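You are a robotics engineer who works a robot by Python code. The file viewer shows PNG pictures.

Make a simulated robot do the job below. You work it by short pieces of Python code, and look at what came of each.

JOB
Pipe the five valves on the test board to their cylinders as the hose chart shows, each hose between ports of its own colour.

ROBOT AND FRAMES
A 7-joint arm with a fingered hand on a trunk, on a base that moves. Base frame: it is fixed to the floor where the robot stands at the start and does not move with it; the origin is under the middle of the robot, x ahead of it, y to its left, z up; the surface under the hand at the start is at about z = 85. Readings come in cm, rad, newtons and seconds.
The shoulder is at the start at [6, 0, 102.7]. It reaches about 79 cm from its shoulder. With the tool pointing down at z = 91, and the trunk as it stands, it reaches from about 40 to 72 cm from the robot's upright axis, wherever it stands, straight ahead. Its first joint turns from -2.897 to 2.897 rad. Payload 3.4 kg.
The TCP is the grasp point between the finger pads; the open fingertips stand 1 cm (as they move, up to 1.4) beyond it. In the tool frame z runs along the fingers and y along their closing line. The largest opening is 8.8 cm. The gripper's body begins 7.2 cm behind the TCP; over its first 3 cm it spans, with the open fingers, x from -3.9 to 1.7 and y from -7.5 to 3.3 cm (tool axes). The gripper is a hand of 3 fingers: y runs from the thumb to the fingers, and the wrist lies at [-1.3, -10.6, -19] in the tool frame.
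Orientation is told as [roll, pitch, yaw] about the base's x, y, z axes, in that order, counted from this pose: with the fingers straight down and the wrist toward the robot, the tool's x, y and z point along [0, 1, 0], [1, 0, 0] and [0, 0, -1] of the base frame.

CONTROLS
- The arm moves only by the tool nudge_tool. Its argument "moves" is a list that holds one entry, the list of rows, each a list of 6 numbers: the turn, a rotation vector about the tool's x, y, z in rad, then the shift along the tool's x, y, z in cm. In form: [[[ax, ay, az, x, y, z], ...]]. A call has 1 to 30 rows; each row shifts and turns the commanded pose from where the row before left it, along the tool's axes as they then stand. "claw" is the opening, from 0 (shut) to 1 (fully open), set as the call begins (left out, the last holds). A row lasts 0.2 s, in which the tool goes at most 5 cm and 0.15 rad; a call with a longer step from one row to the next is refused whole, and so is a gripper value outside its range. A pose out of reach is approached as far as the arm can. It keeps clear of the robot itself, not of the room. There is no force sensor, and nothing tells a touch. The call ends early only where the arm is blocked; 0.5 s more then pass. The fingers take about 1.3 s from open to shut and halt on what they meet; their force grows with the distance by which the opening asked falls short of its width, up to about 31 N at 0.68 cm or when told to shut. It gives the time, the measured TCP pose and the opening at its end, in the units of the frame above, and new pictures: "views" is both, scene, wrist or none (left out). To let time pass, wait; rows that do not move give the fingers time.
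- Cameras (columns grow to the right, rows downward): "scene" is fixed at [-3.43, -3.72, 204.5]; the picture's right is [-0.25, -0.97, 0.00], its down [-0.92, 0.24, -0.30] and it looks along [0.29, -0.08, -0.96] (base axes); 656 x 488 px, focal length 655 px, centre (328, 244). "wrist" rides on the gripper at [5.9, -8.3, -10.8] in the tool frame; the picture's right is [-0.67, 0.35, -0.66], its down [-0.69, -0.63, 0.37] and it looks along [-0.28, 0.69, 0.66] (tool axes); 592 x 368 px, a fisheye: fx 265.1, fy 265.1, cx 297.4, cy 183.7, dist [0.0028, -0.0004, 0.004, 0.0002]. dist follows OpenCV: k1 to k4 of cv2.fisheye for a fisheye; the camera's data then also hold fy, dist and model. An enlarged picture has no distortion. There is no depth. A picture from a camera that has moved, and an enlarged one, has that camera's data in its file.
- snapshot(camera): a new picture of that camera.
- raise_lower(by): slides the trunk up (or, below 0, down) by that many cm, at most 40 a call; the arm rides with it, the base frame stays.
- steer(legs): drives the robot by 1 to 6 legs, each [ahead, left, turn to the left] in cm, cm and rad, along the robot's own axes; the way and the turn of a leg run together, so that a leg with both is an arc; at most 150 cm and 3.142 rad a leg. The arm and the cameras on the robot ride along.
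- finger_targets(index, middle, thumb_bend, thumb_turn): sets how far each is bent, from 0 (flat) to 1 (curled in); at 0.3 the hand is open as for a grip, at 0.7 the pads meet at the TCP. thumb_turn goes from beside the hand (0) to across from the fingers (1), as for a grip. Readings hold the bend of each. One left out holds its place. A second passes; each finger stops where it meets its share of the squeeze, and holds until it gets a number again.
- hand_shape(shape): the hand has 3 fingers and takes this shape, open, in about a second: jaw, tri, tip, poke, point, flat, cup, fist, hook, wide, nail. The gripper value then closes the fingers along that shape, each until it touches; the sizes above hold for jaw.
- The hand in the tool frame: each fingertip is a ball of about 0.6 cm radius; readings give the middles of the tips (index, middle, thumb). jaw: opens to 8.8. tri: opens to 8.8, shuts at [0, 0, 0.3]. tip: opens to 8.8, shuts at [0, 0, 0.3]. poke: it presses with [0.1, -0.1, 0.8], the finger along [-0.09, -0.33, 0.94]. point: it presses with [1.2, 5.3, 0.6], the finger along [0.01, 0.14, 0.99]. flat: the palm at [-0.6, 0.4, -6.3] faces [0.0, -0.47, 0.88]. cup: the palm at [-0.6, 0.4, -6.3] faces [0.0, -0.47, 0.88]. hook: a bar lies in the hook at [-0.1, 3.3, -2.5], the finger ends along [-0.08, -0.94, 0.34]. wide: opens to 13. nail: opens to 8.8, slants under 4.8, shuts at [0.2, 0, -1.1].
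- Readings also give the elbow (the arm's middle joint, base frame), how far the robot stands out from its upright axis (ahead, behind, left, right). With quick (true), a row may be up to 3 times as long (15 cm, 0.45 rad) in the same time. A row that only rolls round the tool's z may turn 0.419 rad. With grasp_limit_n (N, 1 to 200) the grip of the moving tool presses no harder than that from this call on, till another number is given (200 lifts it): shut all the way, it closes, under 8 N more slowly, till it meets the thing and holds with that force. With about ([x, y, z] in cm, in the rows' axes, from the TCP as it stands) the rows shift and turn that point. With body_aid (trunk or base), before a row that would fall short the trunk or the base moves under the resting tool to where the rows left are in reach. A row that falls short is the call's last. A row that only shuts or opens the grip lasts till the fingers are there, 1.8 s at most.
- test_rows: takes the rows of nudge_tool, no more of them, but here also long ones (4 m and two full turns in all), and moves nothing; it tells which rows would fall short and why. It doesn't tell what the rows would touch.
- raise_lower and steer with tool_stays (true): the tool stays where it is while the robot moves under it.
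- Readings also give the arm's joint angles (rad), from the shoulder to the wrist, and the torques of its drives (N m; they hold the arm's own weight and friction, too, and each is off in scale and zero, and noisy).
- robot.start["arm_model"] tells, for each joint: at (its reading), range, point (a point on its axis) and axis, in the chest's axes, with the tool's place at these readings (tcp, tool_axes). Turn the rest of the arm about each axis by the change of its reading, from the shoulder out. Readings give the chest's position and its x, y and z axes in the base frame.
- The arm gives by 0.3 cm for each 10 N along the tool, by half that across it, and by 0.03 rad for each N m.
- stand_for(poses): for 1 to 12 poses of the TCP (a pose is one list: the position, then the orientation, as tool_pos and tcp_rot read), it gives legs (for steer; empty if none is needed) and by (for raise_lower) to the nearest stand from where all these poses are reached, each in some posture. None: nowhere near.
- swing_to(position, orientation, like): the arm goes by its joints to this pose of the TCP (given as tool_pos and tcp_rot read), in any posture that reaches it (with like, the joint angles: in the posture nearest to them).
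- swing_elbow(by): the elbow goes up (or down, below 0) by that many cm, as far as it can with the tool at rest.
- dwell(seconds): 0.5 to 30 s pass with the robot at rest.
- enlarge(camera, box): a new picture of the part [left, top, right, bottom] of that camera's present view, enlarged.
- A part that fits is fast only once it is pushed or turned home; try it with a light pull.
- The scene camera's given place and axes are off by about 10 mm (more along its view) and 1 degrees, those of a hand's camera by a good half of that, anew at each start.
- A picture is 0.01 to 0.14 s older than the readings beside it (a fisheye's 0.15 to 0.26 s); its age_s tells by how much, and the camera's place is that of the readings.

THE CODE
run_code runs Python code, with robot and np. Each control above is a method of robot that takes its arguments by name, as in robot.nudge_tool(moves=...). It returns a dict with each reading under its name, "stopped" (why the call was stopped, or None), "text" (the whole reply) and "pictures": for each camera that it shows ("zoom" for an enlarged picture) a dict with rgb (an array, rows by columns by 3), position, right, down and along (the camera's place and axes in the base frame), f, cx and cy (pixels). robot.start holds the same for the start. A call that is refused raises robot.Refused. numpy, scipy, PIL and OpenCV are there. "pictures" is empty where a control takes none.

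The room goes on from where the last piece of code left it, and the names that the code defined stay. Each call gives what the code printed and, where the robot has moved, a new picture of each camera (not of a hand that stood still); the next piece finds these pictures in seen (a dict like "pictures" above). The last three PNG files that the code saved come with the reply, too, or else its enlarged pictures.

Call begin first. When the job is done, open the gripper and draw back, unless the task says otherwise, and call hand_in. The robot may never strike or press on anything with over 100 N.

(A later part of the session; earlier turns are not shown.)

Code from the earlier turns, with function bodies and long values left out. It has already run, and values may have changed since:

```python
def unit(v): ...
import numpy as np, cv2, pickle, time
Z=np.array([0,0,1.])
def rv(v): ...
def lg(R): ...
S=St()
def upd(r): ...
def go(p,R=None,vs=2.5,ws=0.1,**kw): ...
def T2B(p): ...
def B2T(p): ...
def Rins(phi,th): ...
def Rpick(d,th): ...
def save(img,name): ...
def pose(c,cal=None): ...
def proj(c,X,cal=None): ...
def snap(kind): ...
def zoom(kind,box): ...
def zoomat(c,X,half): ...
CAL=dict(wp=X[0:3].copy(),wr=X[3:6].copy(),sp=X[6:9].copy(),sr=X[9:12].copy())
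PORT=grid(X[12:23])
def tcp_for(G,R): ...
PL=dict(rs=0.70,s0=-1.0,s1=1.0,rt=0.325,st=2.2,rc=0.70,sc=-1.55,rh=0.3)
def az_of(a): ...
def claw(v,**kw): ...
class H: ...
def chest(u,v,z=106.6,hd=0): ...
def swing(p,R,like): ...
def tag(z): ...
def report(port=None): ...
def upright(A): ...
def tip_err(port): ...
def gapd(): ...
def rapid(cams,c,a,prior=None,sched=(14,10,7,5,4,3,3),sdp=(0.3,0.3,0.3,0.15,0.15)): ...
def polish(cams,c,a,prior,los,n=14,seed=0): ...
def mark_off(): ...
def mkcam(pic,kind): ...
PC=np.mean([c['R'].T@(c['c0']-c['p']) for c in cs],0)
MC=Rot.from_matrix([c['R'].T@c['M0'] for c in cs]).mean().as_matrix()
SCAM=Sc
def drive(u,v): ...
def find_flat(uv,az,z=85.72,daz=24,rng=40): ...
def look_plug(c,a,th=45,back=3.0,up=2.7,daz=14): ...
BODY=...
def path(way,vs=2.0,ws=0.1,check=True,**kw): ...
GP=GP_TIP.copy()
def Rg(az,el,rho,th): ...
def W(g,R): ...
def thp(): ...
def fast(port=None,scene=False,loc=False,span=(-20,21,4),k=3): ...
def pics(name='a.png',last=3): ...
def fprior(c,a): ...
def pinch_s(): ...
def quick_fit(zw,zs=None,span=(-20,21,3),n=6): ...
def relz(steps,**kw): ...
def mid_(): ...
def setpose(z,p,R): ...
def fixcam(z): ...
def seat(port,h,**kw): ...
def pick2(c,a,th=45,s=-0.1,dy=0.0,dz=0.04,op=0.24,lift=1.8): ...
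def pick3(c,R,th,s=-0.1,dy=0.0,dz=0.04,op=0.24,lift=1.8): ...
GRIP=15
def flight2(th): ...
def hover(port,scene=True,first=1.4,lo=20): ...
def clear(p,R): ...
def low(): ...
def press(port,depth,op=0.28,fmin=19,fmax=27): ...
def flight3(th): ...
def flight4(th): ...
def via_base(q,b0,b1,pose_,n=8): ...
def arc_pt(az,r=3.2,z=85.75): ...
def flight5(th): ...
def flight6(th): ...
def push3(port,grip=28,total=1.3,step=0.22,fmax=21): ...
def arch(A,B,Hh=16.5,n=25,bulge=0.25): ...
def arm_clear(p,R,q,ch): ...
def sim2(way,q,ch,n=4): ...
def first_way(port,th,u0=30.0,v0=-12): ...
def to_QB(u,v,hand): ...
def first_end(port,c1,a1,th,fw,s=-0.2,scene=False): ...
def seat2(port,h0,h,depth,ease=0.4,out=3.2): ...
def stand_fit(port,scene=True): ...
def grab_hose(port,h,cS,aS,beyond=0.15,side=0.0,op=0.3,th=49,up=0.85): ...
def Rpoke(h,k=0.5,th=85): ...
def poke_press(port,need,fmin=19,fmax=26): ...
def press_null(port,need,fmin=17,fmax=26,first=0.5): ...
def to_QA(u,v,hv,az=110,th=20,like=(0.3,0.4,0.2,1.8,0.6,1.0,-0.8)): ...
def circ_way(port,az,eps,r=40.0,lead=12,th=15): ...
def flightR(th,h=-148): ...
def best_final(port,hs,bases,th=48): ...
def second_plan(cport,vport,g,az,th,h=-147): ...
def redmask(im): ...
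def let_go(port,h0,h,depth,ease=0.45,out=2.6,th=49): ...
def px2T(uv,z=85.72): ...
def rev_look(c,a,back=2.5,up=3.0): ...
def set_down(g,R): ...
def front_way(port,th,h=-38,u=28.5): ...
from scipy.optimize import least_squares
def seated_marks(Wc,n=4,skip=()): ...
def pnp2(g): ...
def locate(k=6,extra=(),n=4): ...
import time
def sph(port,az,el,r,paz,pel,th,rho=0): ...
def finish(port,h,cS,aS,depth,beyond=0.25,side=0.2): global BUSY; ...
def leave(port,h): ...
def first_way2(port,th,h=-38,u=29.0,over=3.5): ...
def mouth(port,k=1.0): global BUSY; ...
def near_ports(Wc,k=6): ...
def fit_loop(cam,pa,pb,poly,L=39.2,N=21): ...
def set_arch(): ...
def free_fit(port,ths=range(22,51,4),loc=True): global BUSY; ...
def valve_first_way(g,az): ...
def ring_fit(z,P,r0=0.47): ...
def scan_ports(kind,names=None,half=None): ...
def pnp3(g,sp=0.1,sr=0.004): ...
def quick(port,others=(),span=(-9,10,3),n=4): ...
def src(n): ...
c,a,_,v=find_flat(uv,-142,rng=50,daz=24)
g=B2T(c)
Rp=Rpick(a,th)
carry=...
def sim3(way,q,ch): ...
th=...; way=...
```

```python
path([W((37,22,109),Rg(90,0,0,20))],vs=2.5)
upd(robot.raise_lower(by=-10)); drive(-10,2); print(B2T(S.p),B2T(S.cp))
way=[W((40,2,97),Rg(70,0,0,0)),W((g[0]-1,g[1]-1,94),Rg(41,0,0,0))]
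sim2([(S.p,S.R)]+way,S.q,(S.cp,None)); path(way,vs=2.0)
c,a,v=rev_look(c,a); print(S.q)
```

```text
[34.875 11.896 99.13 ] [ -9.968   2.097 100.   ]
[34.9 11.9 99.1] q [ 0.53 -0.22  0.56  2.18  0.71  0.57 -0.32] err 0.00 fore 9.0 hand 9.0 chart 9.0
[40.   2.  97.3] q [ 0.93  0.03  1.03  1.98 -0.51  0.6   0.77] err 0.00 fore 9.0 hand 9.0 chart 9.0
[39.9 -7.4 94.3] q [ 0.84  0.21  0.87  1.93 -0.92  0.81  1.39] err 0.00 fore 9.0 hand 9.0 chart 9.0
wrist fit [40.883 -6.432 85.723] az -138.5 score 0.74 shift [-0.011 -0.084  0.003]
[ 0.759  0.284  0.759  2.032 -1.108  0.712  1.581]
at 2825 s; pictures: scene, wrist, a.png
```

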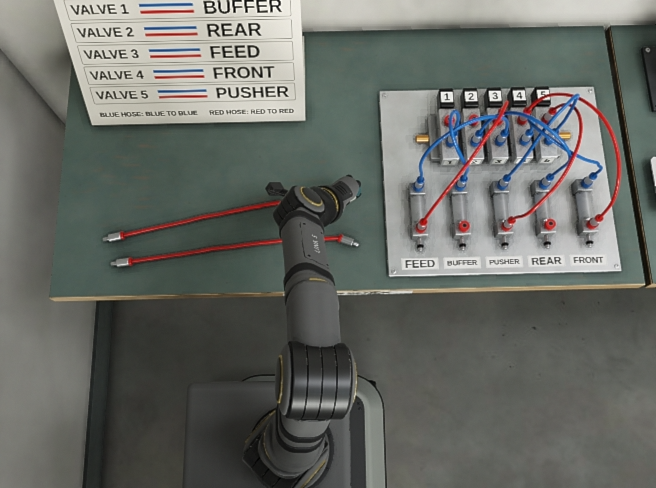

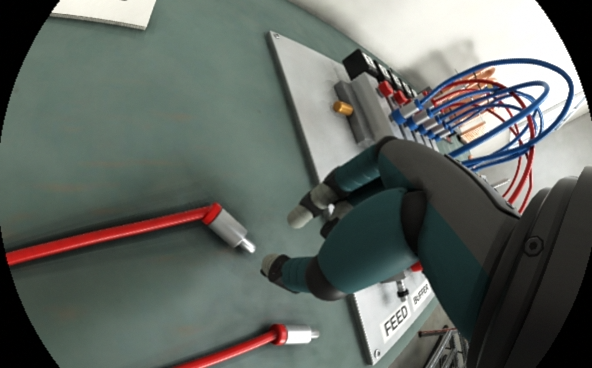

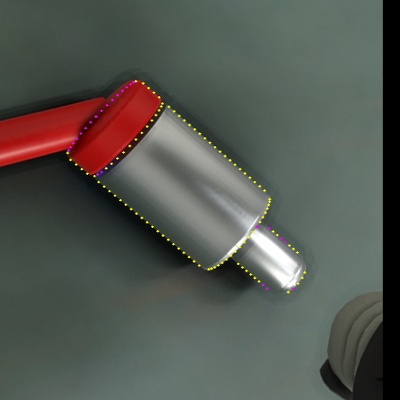

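```python
ok=pick3(c,Rg(az_of(a)+180,0,0,0),0,s=0.0,dz=0.0)
if ok:
    path([W((41.8,-7.2,87.3),Rg(75,0,0,0)),W((42.8,-8.2,87.3),Rg(112,0,0,0)),W((43.2,-10.3,87.2),Rg(104,0,0,0))],vs=0.8,ws=0.08)
    print(gapd(),S.q)
    set_down((43.2,-10.3),Rg(102,0,0,0))
    go(S.p+Z*8,S.R,vs=2.0)
```

```text
pick err [0.03 0.06 0.07] tip gaps 2.14 2.19 2.09 mid [ 0.01  -0.205  0.265]
2.0857852238425703 [ 1.346  0.902  1.295  1.799 -0.908  0.567 -0.037]
at 2841 s; pictures: scene, wrist
```

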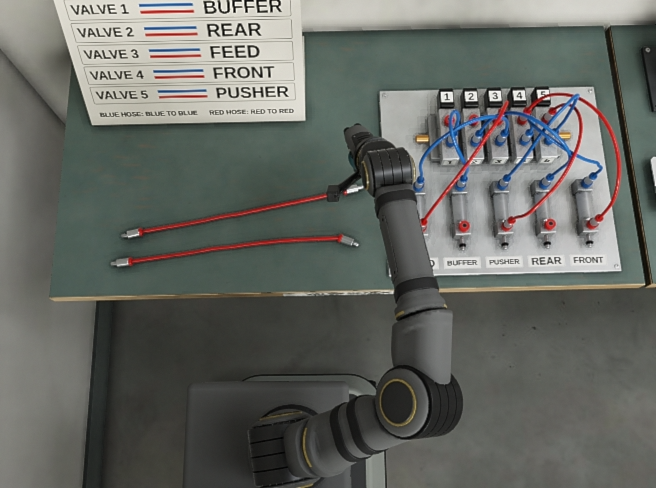

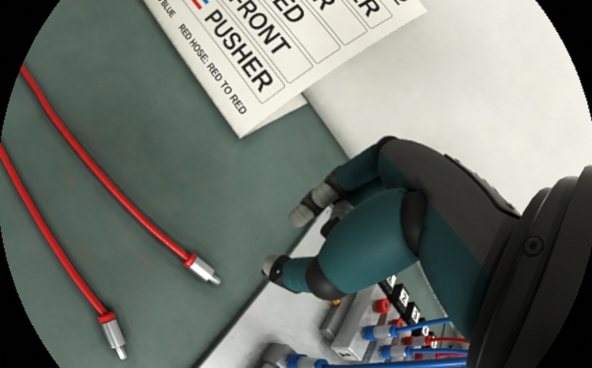

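```python
upd(robot.raise_lower(by=10)); print(B2T(S.p),B2T(S.cp))
drive(-45,2); b=B2T(S.cp)[0]
c,a,_,v=find_flat((43.2,-10.3),-78); save(H.find,'a.png')
swing(T2B([b+38,-6,102]),Rg(-92,0,0,46),[0.05,0.6,0.2,1.6,2.5,-1.65,0.8])
print(B2T(S.p),B2T(S.cp))
```

```text
[ 43.274 -10.278 108.91 ] [-10.056   1.885 109.86 ]
plug [ 43.187 -10.262  85.72 ] az -78.0 score 0.54
swing q [ 0.058  0.569  0.272  1.66   2.569 -1.845  0.663] elbow [-21.931   1.689 129.97 ]
[ -6.913  -5.843 102.04 ] [-44.852   2.014 109.84 ]
at 2849 s; pictures: scene, wrist, a.png
```

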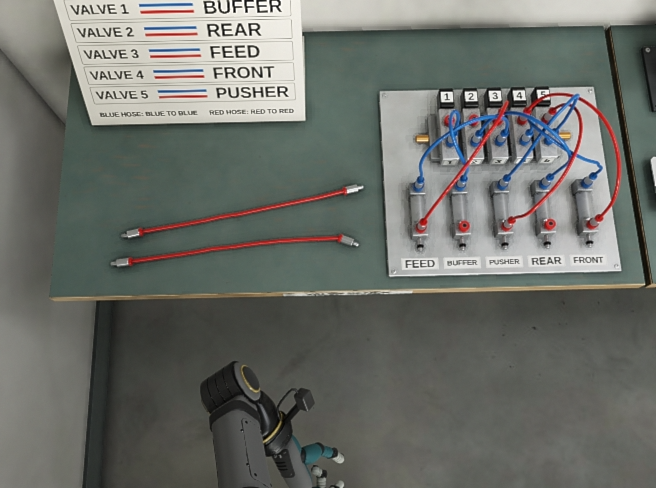

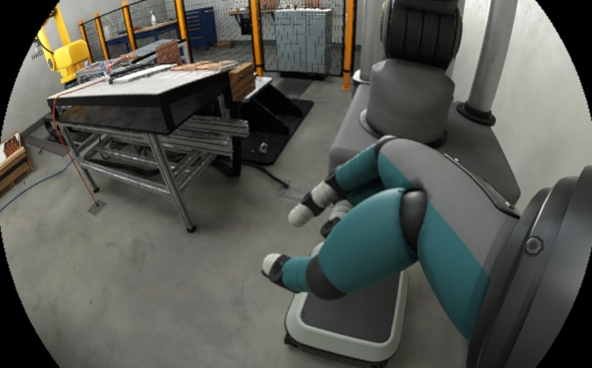

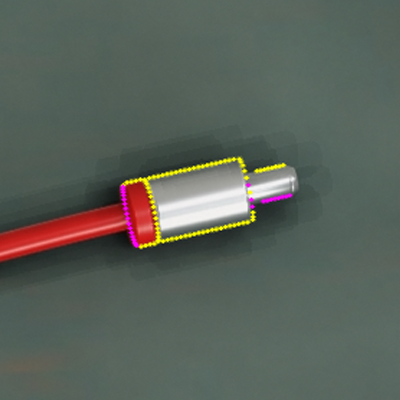

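```python
th=43
Rp=Rpick(a,th)
for h in (-150,-156,-162):
  carry=[W((44.5,-13,89),Rg(-76,-2,0,th)),W((48.5,-17,93.5),Rg(-66,-5,5,th)),W((53.0,-24.5,97.5),Rg(-62,-10,20,th)),W((55.3,-32,99),Rg(-62,-18,55,th)),W((55.0,-33.5,98),Rg(h+90,-52,86,th)),W((54.3,-33.3,95.5),Rins(h,th)),W((54.3,-33.3,93.5),Rins(h,th+8))]
  way=[(S.p+T2B([46,0,0]),S.R),(tcp_for(c+Z*2.7-3*a,Rp),Rp),(tcp_for(c,Rp),Rp)]+carry
  for b in ((1.8,0),(1.8,-5),(1.8,-10)):
    print(h,b,sim3(way,S.q,chest(b[0],b[1],110)))
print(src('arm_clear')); print(BODY)
```

```text
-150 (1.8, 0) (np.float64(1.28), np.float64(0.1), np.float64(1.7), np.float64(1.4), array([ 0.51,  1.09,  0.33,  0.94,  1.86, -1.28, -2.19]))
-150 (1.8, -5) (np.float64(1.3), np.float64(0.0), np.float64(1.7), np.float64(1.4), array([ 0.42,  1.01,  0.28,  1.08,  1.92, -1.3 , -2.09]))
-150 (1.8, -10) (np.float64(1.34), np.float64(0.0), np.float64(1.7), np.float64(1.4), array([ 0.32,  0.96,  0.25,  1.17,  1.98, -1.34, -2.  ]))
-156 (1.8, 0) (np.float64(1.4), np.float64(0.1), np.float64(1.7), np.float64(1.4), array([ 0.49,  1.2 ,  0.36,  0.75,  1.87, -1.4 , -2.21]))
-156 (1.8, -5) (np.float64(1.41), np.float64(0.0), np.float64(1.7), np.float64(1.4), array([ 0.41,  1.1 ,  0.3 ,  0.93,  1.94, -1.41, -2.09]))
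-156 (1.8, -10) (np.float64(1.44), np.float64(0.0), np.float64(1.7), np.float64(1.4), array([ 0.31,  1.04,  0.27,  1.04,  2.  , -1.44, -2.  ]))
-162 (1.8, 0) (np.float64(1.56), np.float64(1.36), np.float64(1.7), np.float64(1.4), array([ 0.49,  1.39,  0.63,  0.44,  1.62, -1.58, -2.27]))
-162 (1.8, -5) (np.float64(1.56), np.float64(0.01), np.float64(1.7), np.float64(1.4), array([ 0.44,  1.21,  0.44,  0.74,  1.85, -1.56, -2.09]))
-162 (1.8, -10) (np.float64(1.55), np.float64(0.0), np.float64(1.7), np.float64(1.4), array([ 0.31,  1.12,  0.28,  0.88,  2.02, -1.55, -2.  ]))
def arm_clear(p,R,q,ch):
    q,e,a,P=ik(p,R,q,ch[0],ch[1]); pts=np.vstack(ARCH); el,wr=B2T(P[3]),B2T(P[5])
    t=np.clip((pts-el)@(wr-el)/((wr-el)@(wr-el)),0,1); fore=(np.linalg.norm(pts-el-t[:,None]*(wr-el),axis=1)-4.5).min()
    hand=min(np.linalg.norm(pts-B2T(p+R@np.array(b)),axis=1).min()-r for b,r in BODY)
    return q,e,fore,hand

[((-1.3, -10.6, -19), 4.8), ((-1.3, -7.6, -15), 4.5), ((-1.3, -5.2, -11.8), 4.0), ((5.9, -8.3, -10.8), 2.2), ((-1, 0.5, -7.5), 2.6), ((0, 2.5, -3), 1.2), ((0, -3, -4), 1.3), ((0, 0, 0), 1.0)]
at 2849 s; pictures: none, as the robot has not moved
```

```python
path([(S.p+T2B([0,7,0]),Rg(-85,0,0,43))],vs=2.0)
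drive(-20,-7); drive(1.8,-7); print(B2T(S.p),B2T(S.cp))
h=-157; th=43
carry=[W((44.5,-13,89),Rg(-76,-2,0,th)),W((48.5,-17,93.5),Rg(-66,-5,5,th)),W((53.0,-24.5,97.5),Rg(-62,-10,20,th)),W((55.3,-32,99),Rg(-62,-18,55,th)),W((55.0,-33.5,98),Rg(h+90,-52,86,th)),W((54.3,-33.3,95.6),Rins(h,th+4))]
sim2([(S.p,S.R),W((45,-13,96),Rg(-76,-2,0,th))]+carry[1:],S.q,(S.cp,None))
```

```text
[ 39.597  -8.253 102.05 ] [  1.738  -7.125 109.8  ]
[ 39.6  -8.3 102. ] q [-0.02  0.57  0.41  1.66  2.61 -1.88  0.72] err 0.00 fore 9.0 hand 9.0 chart 9.0
[ 44.9 -12.8  96.2] q [ 0.06  0.75  0.4   1.57  2.38 -1.73  0.57] err 0.00 fore 9.0 hand 8.5 chart 6.6
[ 48.4 -16.8  93.7] q [ 0.11  0.85  0.38  1.49  2.22 -1.68  0.33] err 0.00 fore 9.0 hand 5.6 chart 4.1
[ 53.  -24.3  97.7] q [ 0.11  1.    0.24  1.11  2.07 -1.83 -0.21] err 0.00 fore 9.0 hand 3.3 chart 1.4
[ 55.3 -31.8  99.2] q [ 0.05  1.38 -0.07  0.59  1.81 -1.91 -0.99] err 0.00 fore 8.3 hand 1.9 chart 5.6
[ 55.1 -33.3  98.2] q [ 0.05  1.2  -0.08  0.91  1.8  -1.64 -1.61] err 0.00 fore 8.4 hand 3.4 chart 6.8
[ 54.4 -33.2  95.8] q [ 0.28  1.1   0.19  0.86  2.04 -1.5  -2.16] err 0.00 fore 5.7 hand 3.4 chart 9.0
at 2854 s; pictures: scene, wrist
```

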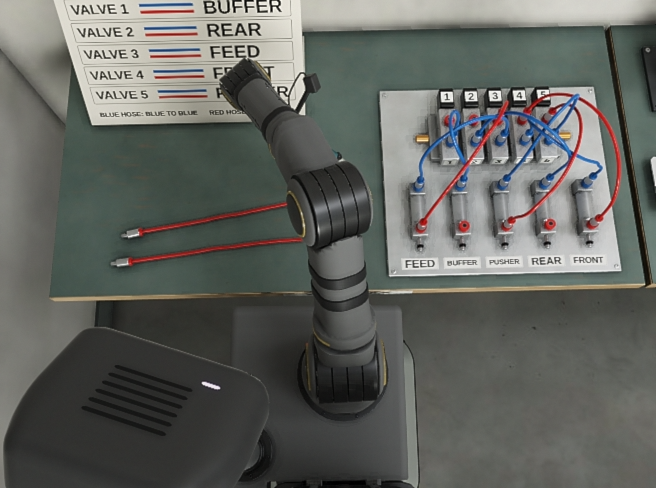

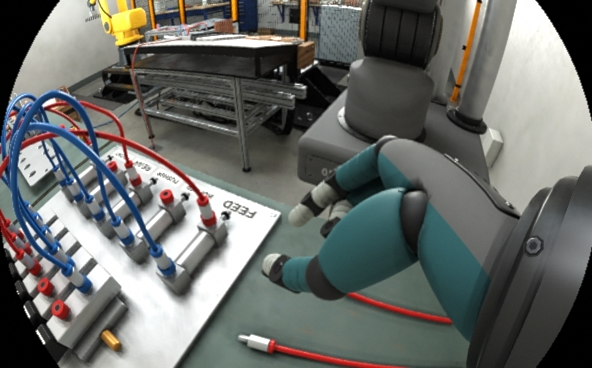

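```python
carry=[W((44.5,-13,89),Rg(-76,-2,0,th)),W((48.3,-17,93.5),Rg(-64,-5,5,th)),W((53.0,-24.5,97.5),Rg(-57,-10,20,th)),W((55.3,-32,99),Rg(-56,-18,55,th)),W((55.0,-33.5,98),Rg(h+92,-52,86,th)),W((54.3,-33.3,95.6),Rins(h,th+4))]
claw(0.15,grasp_limit_n=200)
dry=[W((45,-13,96),Rg(-76,-2,0,th))]+carry[1:]
sim2([(S.p,S.R)]+dry,S.q,(S.cp,None))
path(dry,vs=2.0,ws=0.12)
H.good=(np.zeros(3),np.eye(3)); BUSY=set()
locate(k=4,extra=['v2r','v1r']); print(B2T(H.p-S.p),lg(H.R@S.R.T),S.q,B2T(S.cp))
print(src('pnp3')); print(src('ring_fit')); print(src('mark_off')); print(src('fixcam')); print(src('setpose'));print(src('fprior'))
```

```text
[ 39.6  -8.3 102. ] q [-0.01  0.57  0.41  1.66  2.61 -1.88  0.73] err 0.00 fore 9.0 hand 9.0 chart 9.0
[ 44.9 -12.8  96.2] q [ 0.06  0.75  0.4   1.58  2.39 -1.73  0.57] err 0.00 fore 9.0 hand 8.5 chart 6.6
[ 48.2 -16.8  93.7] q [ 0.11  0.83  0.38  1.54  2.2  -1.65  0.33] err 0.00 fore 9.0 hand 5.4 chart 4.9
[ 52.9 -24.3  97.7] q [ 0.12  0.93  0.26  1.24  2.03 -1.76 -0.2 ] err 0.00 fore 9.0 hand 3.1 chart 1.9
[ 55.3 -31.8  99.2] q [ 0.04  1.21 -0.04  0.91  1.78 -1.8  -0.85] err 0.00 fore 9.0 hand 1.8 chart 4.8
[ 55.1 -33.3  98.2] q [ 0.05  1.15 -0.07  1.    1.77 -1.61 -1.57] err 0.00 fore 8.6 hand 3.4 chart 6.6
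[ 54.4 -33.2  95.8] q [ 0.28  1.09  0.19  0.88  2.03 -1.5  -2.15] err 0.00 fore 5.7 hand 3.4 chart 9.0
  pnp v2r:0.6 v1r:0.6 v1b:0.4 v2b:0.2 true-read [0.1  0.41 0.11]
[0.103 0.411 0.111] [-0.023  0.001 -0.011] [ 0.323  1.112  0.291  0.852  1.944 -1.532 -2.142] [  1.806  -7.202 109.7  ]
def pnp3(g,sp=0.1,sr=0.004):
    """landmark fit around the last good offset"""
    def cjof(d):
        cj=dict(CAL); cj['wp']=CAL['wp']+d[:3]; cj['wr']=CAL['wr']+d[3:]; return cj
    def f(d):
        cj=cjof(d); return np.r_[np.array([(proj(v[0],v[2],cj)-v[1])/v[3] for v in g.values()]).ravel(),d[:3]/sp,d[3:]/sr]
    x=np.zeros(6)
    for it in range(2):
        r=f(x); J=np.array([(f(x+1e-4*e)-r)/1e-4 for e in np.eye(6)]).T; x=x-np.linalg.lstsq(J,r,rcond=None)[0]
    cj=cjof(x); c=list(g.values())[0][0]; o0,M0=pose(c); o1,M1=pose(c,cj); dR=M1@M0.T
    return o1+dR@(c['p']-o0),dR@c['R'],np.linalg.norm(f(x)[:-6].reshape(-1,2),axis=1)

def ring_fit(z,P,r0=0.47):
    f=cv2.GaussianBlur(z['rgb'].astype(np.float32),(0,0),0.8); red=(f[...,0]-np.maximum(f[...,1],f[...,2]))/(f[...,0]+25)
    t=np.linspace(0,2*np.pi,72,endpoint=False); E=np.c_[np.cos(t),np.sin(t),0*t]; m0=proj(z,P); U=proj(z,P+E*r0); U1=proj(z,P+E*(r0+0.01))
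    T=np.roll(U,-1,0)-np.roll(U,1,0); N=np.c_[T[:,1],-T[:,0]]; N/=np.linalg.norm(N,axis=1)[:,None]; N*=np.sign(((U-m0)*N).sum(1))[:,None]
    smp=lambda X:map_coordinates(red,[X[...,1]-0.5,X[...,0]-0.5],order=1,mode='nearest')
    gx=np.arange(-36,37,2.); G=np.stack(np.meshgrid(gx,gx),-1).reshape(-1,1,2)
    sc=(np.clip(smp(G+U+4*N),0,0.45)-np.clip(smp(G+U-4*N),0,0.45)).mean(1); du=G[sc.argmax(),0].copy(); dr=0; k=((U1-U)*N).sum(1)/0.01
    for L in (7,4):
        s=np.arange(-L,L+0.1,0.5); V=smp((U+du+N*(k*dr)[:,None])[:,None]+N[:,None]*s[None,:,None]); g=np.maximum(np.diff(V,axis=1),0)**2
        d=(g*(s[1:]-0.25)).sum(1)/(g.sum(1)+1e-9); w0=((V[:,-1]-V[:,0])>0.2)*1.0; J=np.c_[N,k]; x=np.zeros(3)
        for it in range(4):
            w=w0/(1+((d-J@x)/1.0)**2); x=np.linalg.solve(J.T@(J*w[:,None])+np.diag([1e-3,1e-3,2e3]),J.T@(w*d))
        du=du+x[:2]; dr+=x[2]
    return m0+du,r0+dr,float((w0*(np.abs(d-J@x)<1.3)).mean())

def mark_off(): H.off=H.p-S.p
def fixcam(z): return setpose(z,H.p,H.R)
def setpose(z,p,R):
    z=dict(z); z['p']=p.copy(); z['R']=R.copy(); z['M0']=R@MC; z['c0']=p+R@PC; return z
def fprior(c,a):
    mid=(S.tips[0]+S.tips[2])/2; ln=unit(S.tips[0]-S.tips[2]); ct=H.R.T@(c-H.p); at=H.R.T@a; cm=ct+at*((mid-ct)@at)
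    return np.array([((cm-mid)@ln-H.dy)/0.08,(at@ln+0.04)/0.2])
at 2862 s; pictures: scene, wrist, 4934_zoom.png, 4935_zoom.png, 4936_zoom.png
```

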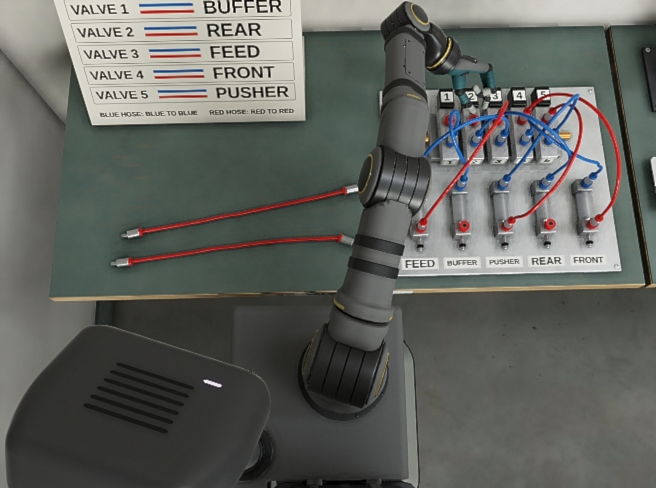

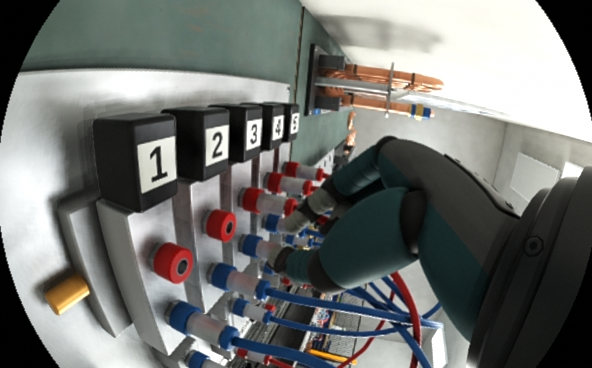

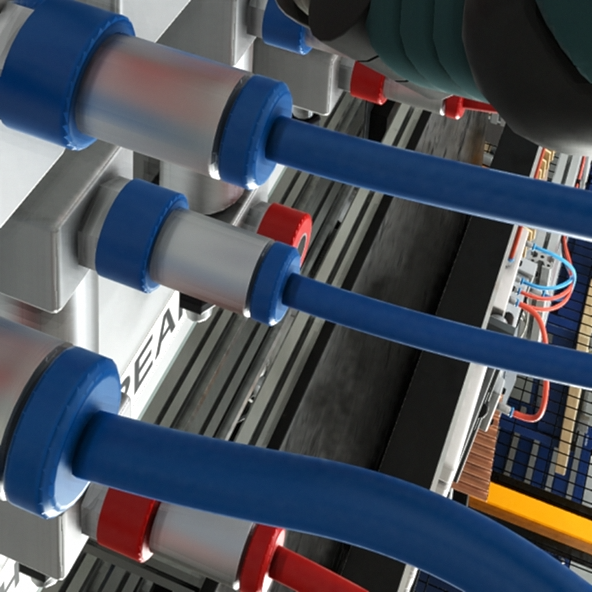

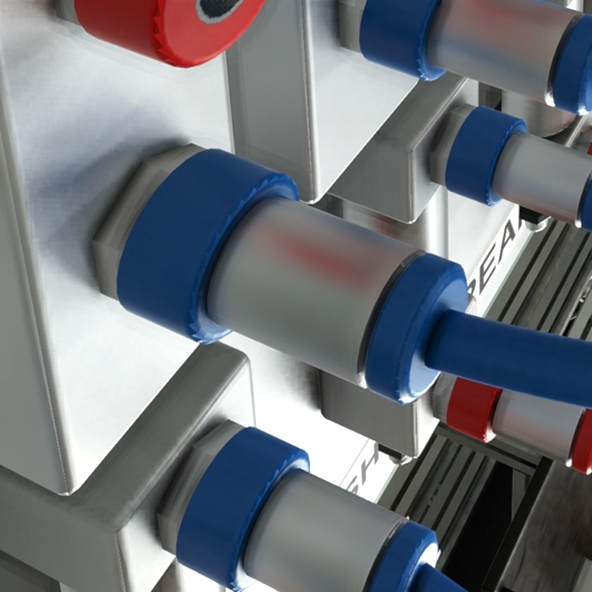

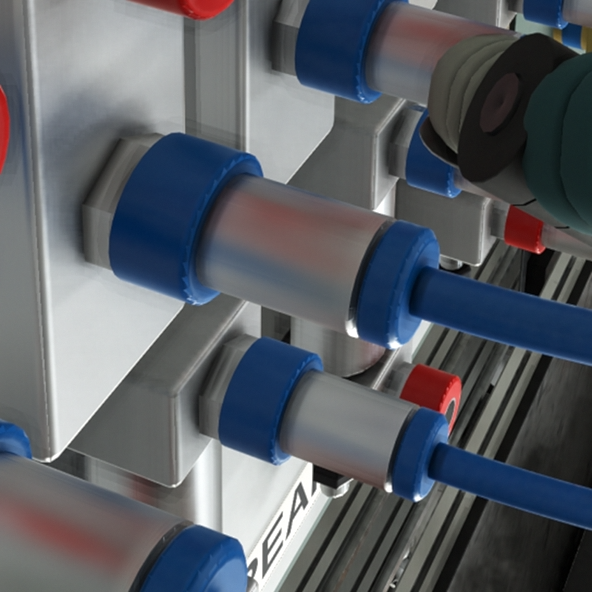

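```python
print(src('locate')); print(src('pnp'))
for k in (6,8):
    locate(k=k,extra=['v2r','v1r','v3r']); print(B2T(H.p-S.p),lg(H.R@S.R.T))
H.good=(H.p-S.p,H.R@S.R.T); GOOD2=H.good
Wlast=snap('wrist')
t=time.time(); c0=setpose(Wlast,S.p,S.R); z=zoomat(c0,PORT['v2r']+Z*1.6,46); z1=zoomat(c0,PORT['v1r'],48); t1=time.time()
p,R=z['p']+H.good[0],H.good[1]@z['R']; g={}
for m,zz in (('v2r',z),('v1r',z1)):
    zz=setpose(zz,p,R); mu,r,q=ring_fit(zz,PORT[m],0.45); g[m]=(zz,mu,PORT[m],0.6); print(m,mu-proj(zz,PORT[m]),r,q)
p2,R2,res=pnp3(g); print(B2T(p2-S.p),lg(R2@S.R.T),res,t1-t,time.time()-t1)
save(z['rgb'],'a.png')
```

```text
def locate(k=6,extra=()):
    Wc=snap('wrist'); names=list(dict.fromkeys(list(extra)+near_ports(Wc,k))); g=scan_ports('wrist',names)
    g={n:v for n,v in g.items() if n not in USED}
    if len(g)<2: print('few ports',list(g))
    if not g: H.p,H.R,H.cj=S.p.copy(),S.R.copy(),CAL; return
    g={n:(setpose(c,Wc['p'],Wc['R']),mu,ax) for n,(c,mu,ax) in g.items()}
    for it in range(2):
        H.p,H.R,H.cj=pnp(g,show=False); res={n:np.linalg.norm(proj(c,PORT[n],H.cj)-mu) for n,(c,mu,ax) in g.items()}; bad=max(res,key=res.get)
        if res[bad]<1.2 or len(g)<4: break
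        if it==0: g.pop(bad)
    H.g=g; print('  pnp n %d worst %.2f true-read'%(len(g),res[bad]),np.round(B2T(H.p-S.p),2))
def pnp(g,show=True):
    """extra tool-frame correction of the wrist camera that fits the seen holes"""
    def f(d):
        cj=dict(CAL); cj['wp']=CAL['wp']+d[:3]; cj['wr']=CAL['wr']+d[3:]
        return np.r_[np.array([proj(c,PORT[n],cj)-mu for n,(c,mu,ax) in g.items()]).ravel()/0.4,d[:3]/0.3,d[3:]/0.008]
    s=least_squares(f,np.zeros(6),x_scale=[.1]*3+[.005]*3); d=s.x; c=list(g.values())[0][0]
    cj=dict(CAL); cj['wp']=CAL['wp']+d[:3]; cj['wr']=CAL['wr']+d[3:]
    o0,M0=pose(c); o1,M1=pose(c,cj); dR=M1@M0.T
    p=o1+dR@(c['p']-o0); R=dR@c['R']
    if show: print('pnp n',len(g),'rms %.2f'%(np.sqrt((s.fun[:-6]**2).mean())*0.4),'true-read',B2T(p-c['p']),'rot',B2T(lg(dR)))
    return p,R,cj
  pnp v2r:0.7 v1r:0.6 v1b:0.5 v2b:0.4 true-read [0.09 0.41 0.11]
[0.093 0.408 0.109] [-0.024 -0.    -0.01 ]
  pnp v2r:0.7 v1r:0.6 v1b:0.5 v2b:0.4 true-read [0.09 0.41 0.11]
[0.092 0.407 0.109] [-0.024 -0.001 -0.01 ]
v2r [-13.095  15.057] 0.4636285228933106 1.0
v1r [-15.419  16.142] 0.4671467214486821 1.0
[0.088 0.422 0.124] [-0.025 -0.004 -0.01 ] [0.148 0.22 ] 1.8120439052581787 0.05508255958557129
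at 2862 s; pictures: a.png
```

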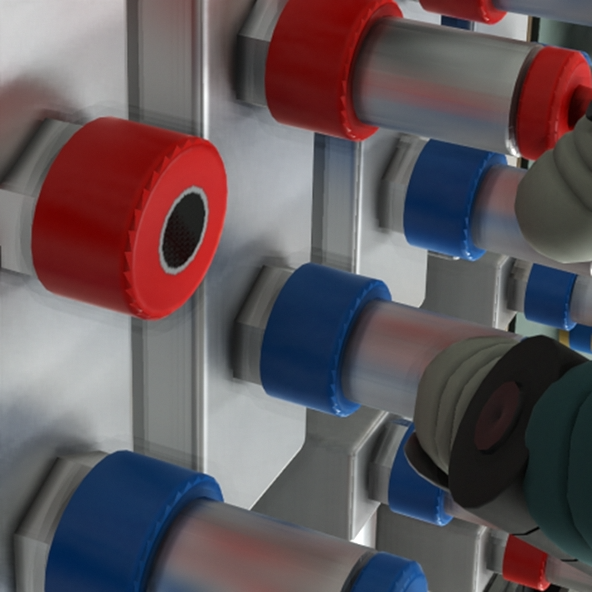

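```python
print(B2T(H.good[0]),lg(H.good[1]), B2T(z['p']-S.p), lg(z['R']@S.R.T))
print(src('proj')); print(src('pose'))
mu=g['v2r'][1]
for nm,cam in (('raw',z),('good',setpose(z,S.p+H.good[0],H.good[1]@S.R)),('p2',setpose(z,p2,R2)),('same',setpose(z,z['p'],z['R']))):
    print(nm,mu-proj(cam,PORT['v2r']))
import dis
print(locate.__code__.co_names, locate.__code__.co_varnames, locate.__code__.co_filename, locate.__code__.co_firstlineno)
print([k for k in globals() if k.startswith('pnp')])
```

```text
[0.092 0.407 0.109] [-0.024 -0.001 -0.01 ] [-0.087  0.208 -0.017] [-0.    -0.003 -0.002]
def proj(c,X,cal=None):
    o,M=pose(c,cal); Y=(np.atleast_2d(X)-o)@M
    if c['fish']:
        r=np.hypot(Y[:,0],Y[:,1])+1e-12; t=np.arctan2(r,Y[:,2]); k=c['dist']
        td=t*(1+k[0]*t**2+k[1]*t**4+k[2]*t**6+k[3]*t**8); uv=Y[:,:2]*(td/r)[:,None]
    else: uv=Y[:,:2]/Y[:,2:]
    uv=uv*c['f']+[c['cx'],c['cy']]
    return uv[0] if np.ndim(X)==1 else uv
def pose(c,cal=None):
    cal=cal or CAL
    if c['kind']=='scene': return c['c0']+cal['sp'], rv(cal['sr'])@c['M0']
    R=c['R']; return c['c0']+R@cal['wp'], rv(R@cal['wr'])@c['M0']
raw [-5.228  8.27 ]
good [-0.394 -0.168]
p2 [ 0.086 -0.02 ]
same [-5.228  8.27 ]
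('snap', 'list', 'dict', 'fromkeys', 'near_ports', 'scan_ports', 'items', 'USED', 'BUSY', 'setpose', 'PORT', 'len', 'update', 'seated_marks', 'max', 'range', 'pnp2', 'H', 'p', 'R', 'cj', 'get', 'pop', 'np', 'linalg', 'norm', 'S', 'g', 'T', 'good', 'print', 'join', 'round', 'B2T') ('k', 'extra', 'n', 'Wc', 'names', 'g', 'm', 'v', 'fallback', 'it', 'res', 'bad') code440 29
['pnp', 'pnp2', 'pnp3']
at 2862 s; pictures: none, as the robot has not moved
```

```python
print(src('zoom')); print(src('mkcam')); print(MC,PC)
print(B2T(Wlast['p']-S.p),B2T(z1['p']-S.p), B2T(Wlast['c0']-z['c0']), B2T(S.p+S.R@PC-z['c0']))
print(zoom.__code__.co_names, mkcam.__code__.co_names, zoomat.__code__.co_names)
W2=snap('wrist'); z2=zoomat(W2,PORT['v2r'],46); print(B2T(W2['p']-S.p),B2T(z2['p']-S.p),B2T(S.p))
```

```text
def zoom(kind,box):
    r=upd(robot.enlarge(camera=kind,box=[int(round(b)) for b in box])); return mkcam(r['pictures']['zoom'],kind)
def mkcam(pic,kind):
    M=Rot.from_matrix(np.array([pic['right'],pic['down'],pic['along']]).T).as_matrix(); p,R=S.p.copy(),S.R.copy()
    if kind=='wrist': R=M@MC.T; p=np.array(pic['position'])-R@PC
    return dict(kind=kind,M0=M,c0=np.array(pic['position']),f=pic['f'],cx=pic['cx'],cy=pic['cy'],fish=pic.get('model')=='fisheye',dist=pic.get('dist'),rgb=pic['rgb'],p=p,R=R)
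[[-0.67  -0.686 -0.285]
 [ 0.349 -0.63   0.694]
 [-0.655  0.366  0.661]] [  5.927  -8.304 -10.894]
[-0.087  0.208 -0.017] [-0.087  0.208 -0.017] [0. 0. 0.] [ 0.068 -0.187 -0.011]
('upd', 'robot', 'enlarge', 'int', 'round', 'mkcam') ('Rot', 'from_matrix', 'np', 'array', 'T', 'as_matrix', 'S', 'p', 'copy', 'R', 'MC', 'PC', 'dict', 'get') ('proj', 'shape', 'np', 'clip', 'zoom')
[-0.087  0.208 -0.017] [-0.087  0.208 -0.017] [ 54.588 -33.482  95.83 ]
at 2862 s; pictures: 4956_zoom.png
```

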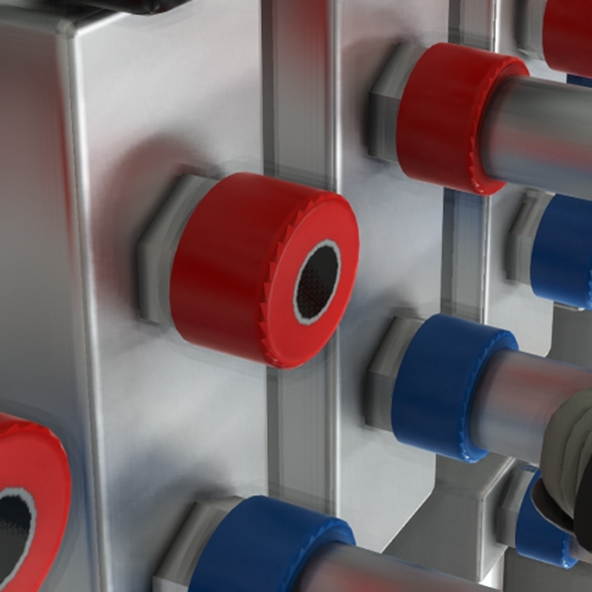

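```python
GOOD2=(GOOD2[0]-0.5*(W2['p']-S.p),GOOD2[1]); print(B2T(GOOD2[0]))
def quick(port,others=('v1r',),span=(-9,10,3),n=4):
    """pictures first, then one short computation"""
    H.col=port[-1]; c0=setpose(Wlast,S.p,S.R); t=time.time()
    z=zoomat(c0,S.p+S.R@(H.c+1.1*H.a),46); zs={m:zoomat(c0,PORT[m],48) for m in others}; H.t=S.r['time_s']; t1=time.time()
    p,R=(z['p']+S.p)/2+H.good[0],H.good[1]@z['R']; g={}
    for m,zz in [(port,z)]+list(zs.items()):
        zz=setpose(zz,p,R); mu,r,q=ring_fit(zz,PORT[m],0.46)
        if q>0.6: g[m]=(zz,mu,PORT[m],0.6)
    if g: H.p,H.R,res=pnp3(g,sp=0.12,sr=0.005)
    else: H.p,H.R,res=p,R,[]
    H.cj=CAL; mark_off(); H.dR=H.R@S.R.T; zw=tag(fixcam(z)); H.zw,H.zs=zw,None; H.port=port
    quick_fit(zw,None,span,n=n); report(port); H.shots.append((zw,None,port,H.C.copy()))
    print('   rings',list(g),np.round(res,1),'true-read',np.round(B2T(H.p-(z['p']+S.p)/2),2),'gap %.2f'%gapd(),'real %.1f+%.1f s'%(t1-t,time.time()-t1)); pinch_s()
path(dry[::-1][1:],vs=2.0,ws=0.12)
H.good=(np.zeros(3),np.eye(3)); claw(0.24,grasp_limit_n=200)
c,a,v=look_plug(c,a,th=th); save(H.look,'a.png'); print(PL,GP,GRIP,H.dy)
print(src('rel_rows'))
```

```text
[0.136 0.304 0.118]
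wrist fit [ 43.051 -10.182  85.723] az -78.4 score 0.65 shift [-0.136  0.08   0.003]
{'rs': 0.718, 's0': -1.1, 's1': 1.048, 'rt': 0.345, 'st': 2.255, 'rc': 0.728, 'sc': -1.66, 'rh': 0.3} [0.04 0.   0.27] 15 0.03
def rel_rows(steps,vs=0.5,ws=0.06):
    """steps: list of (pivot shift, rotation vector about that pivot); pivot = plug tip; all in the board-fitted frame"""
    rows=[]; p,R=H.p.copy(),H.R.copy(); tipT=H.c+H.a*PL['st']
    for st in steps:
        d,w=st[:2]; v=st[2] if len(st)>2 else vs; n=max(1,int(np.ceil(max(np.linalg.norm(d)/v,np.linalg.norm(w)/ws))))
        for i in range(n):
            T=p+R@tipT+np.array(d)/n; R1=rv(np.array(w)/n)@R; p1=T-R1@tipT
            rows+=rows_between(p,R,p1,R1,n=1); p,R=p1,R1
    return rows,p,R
at 2872 s; pictures: scene, wrist, a.png
```

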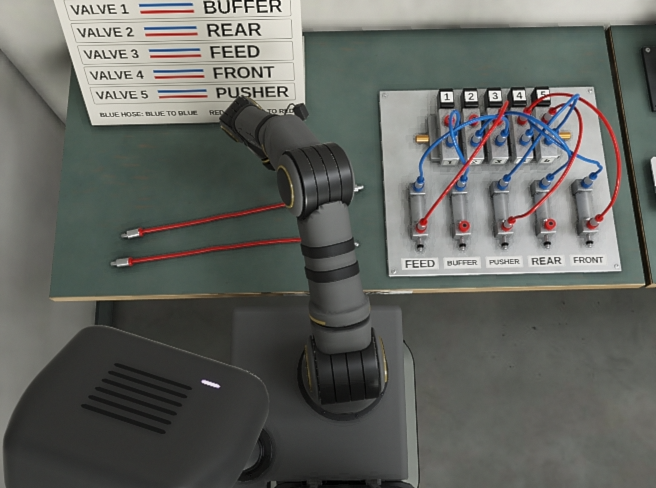

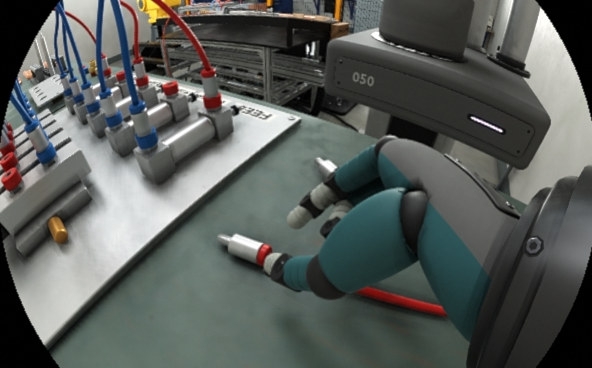

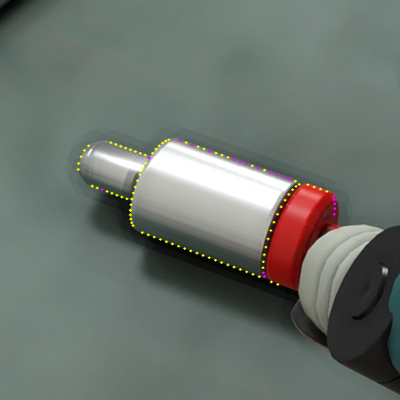

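```python
ok=pick2(c,a,th=th,s=-0.25,dz=-0.05)
if ok:
    H.col='r'; fast(span=(-12,13,3)); pinch_s(); pics(last=1)
```

```text
go err [ 0.24 -0.17 -0.34] 0.0044238780121005185
pick err [-0.09  0.13  0.05] tip gaps 2.33 2.20 2.15 mid [0.135 0.    0.37 ]
t2876 score 0.70/0.00 th 41.0 ay -0.03 c [0.386 0.003 0.477] dtip -0.00 axis [ 0.235 -0.971  0.035]
pinch at s -0.34, plug outward by -0.11, gap 2.15
at 2876 s; pictures: scene, wrist, a.png
```

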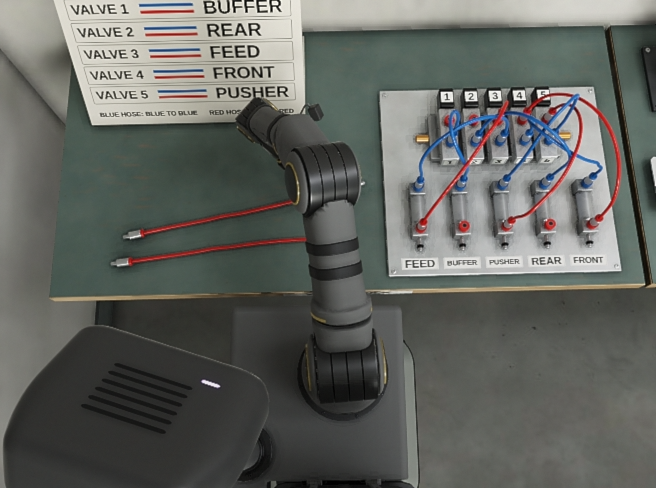

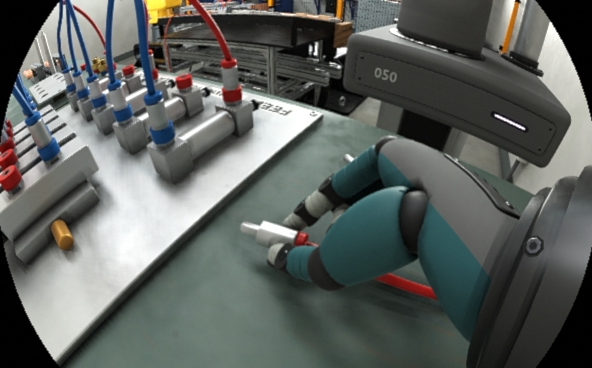

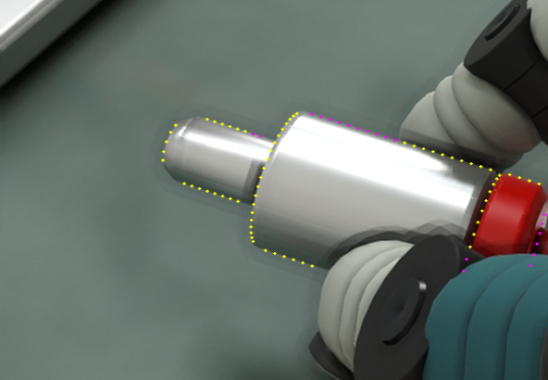

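```python
path(carry[:4],vs=1.6,ws=0.1,check=False); print(gapd(),mid_())
```

```text
2.1357200191036276 [ 0.17  -0.045  0.4  ]
at 2881 s; pictures: scene, wrist
```

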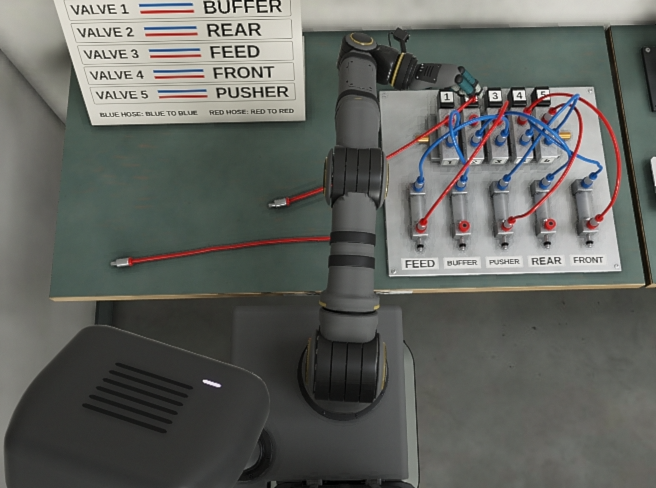

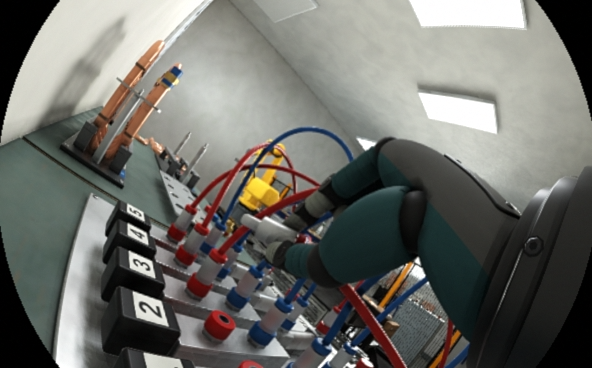

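```python
port='v2r'; BUSY={port}; H.good=GOOD2; H.log=[]
pf,Rf=W((54.3,-33.3,96.0),Rins(h,43)); pf=pf-GOOD2[0]*0.7
path([carry[4],(pf,Rf)],vs=1.2,ws=0.12,check=False)
quick(port,span=(-18,19,4))
if H.v>0.42 and 30<thp()<68:
    e=tip_err(port); w=upright(H.A)
    relz([(Z*0.5-e,w,0.45)],ws=0.08)
    quick(port,span=(-6,7,3))
pics(last=2); print(H.log)
```

```text
t2888 score 0.35/0.00 th 22.9 ay -0.02 c [ 0.747 -0.014  0.136] dtip 0.00 axis [ 0.312  0.159 -0.937] tip-port [1.114 0.677 1.324]
   rings ['v2r', 'v1r'] [1.5 1.7] true-read [-0.05  0.17 -0.05] gap 2.16 real 2.7+0.5 s
pinch at s -0.55, plug outward by -0.32, gap 2.16
[(2888.0, 22.9)]
at 2888 s; pictures: scene, wrist, a.png
```

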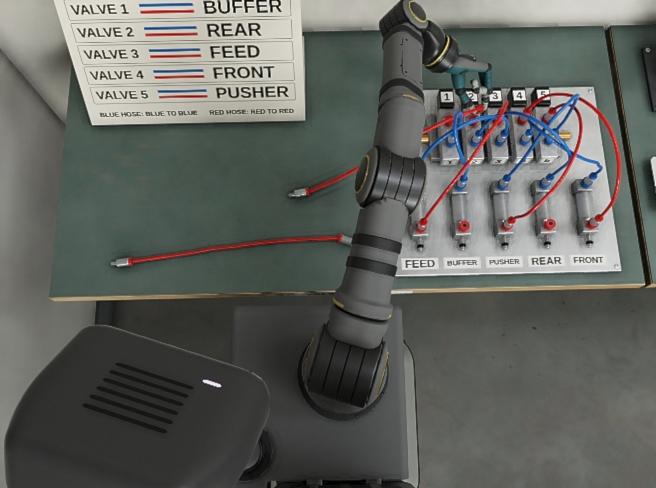

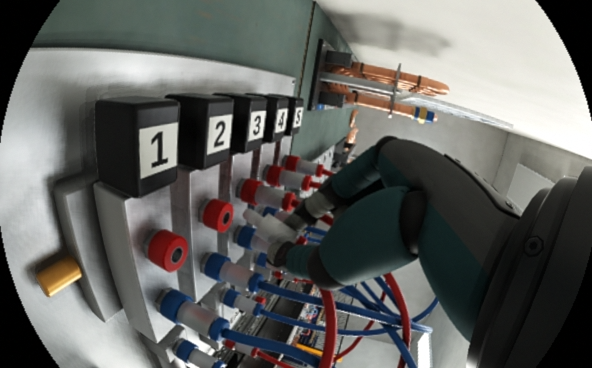

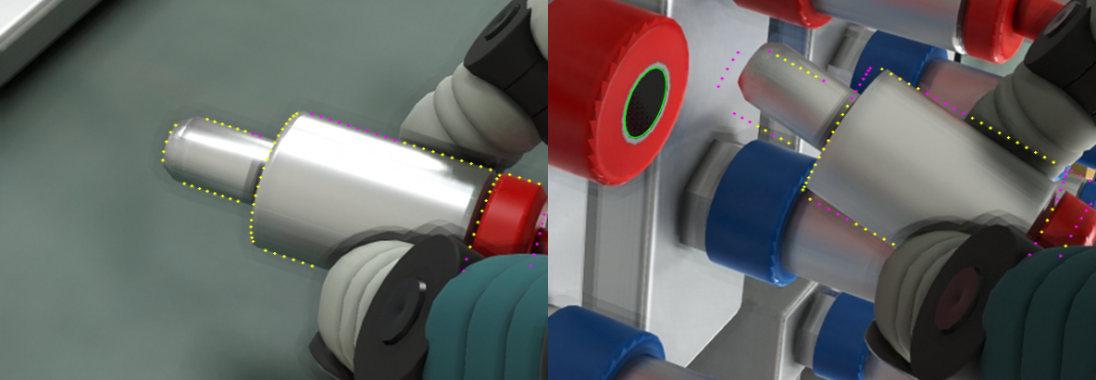

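```python
relz([(Z*0.8,np.zeros(3),0.8)])
quick(port,span=(-16,5,3),n=8)
pics(last=1); im=zoomat(SCAM,T2B([53,-30,97]),45)['rgb']; save(im,'b.png'); print(H.log,S.tips)
```

```text
t2892 score 0.54/0.00 th 24.8 ay 0.08 c [0.449 0.07  0.376] dtip -0.00 axis [ 0.322  0.044 -0.946] tip-port [0.827 0.219 2.202]
   rings ['v2r', 'v1r'] [1.4 1.6] true-read [-0.07  0.08 -0.01] gap 2.13 real 2.6+0.7 s
pinch at s -0.28, plug outward by -0.08, gap 2.13
[(2888.0, 22.9), (2892.5, 24.8)] [[ 0.17  1.06  0.33]
 [-0.65 -0.17 -4.92]
 [ 0.17 -1.07  0.34]]
at 2894 s; pictures: scene, wrist, a.png, b.png
```

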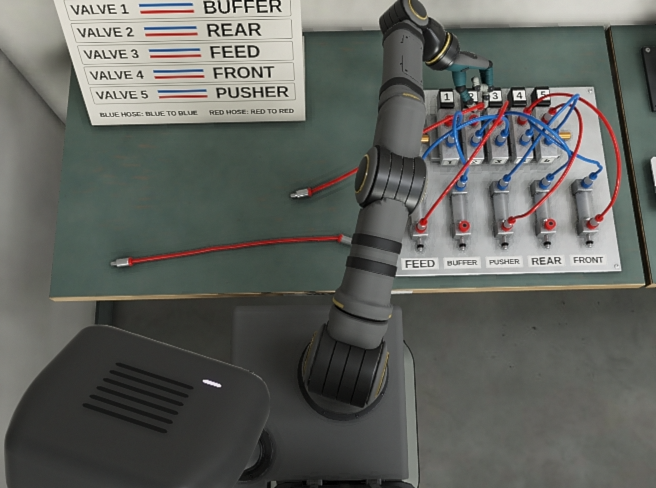

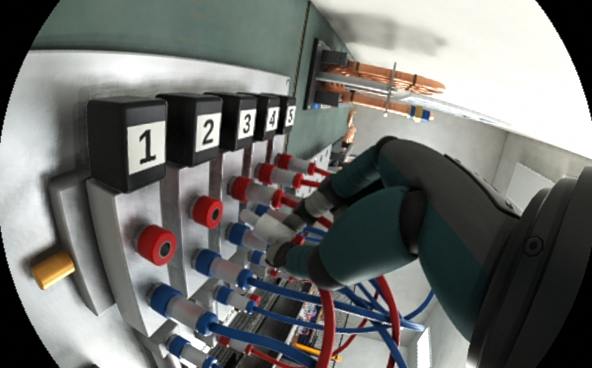

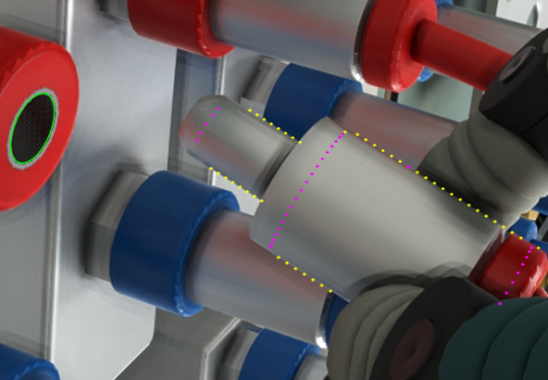

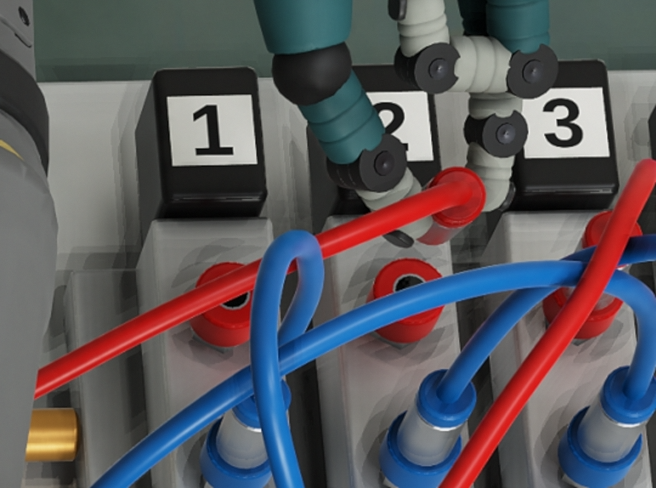

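```python
def refit(zw,zs=None,dth=(-5,0,5),ds=(-0.25,0,0.25),dl=(-0.15,0,0.15),n=14):
    c0,a0=H.C,H.A; los=unit(c0-pose(zw)[0]); y=H.R[:,1]; out=[]; mid=H.p+H.R@mid_()
    for t in dth:
        Rr=rv(-y*np.radians(t)); c1=mid+Rr@(c0-mid); a1=Rr@a0
        for s in ds:
            for l in dl: out.append(rapid([zw],c1+s*a1+l*los,a1,fprior,sched=(7,5,4,3)))
    c,a,v=max(out,key=lambda b:b[2]); c,a,v=polish([zw],c,a,fprior,los,n=n); v2=0; cw,aw=c,a
    if zs is not None: c,a,v2=rapid([zw,zs],c,a,fprior,sched=(6,4,3,3))
    else: rapid([zw],c,a,fprior,sched=(3,))
    H.C,H.A=c,a; H.c=H.R.T@(c-H.p); H.a=H.R.T@a; H.v=v; H.v2=v2; H.dtip=(c+a*PL['st']-cw-aw*PL['st'])@los
    H.shots.append((zw,zs,H.port,c.copy())); report(H.port); pinch_s()
t=time.time(); refit(H.zw); print(time.time()-t); pics(last=1)
Wc=setpose(seen_w:=snap('wrist'),H.p,H.R); zs=zoomat(SCAM,T2B([53,-30,97]),45)
def tri(obs):
    r=least_squares(lambda x:np.concatenate([proj(c,x)-np.array(uv) for c,uv in obs]),T2B([58,-29,94])); return B2T(r.x),r.fun
print(tri([(Wc,(148,146)),(zs,(212,131))]))
for tt in (25,30,35):
    R=Rins(h,tt); p=tcp_for(T2B([54.3,-33.3,94.4]),R)
    print(tt,[np.round(B2T(p+R@np.array(b))-[0,0,r],1) for b,r in BODY[3:7]], sim3([(S.p,S.R),(p,R)],S.q,(S.cp,None)))
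```

```text
t2892 score 0.72/0.00 th 28.0 ay 0.12 c [0.677 0.096 0.493] dtip -0.00 axis [ 0.285 -0.01  -0.958] tip-port [0.818 0.101 1.926]
pinch at s -0.53, plug outward by -0.10, gap 2.13
0.9482452869415283
(array([ 59.383, -28.695,  91.245]), array([-0.254,  0.16 ,  0.127, -0.113]))
25 [array([ 62.6, -20.8,  91.6]), array([ 60.6, -31.2,  96. ]), array([ 58. , -34.4,  94.6]), array([ 56.7, -29. ,  94.9])] (np.float64(1.61), np.float64(1.53), np.float64(3.4), np.float64(7.5), array([ 0.15,  1.65,  0.36,  0.05,  1.6 , -1.81, -2.64]))
30 [array([ 62.6, -20.8,  92.7]), array([ 60.2, -31.3,  96.6]), array([ 57.9, -34.5,  94.9]), array([ 56.5, -29.1,  95.3])] (np.float64(1.61), np.float64(0.66), np.float64(3.4), np.float64(8.3), array([ 0.18,  1.59,  0.33,  0.12,  1.69, -1.78, -2.56]))
35 [array([ 62.5, -20.8,  93.7]), array([ 59.8, -31.5,  97.1]), array([ 57.7, -34.6,  95.1]), array([ 56.3, -29.2,  95.6])] (np.float64(1.61), np.float64(0.01), np.float64(3.4), 9, array([ 0.23,  1.4 ,  0.28,  0.44,  1.82, -1.71, -2.38]))
at 2897 s; pictures: a.png
```

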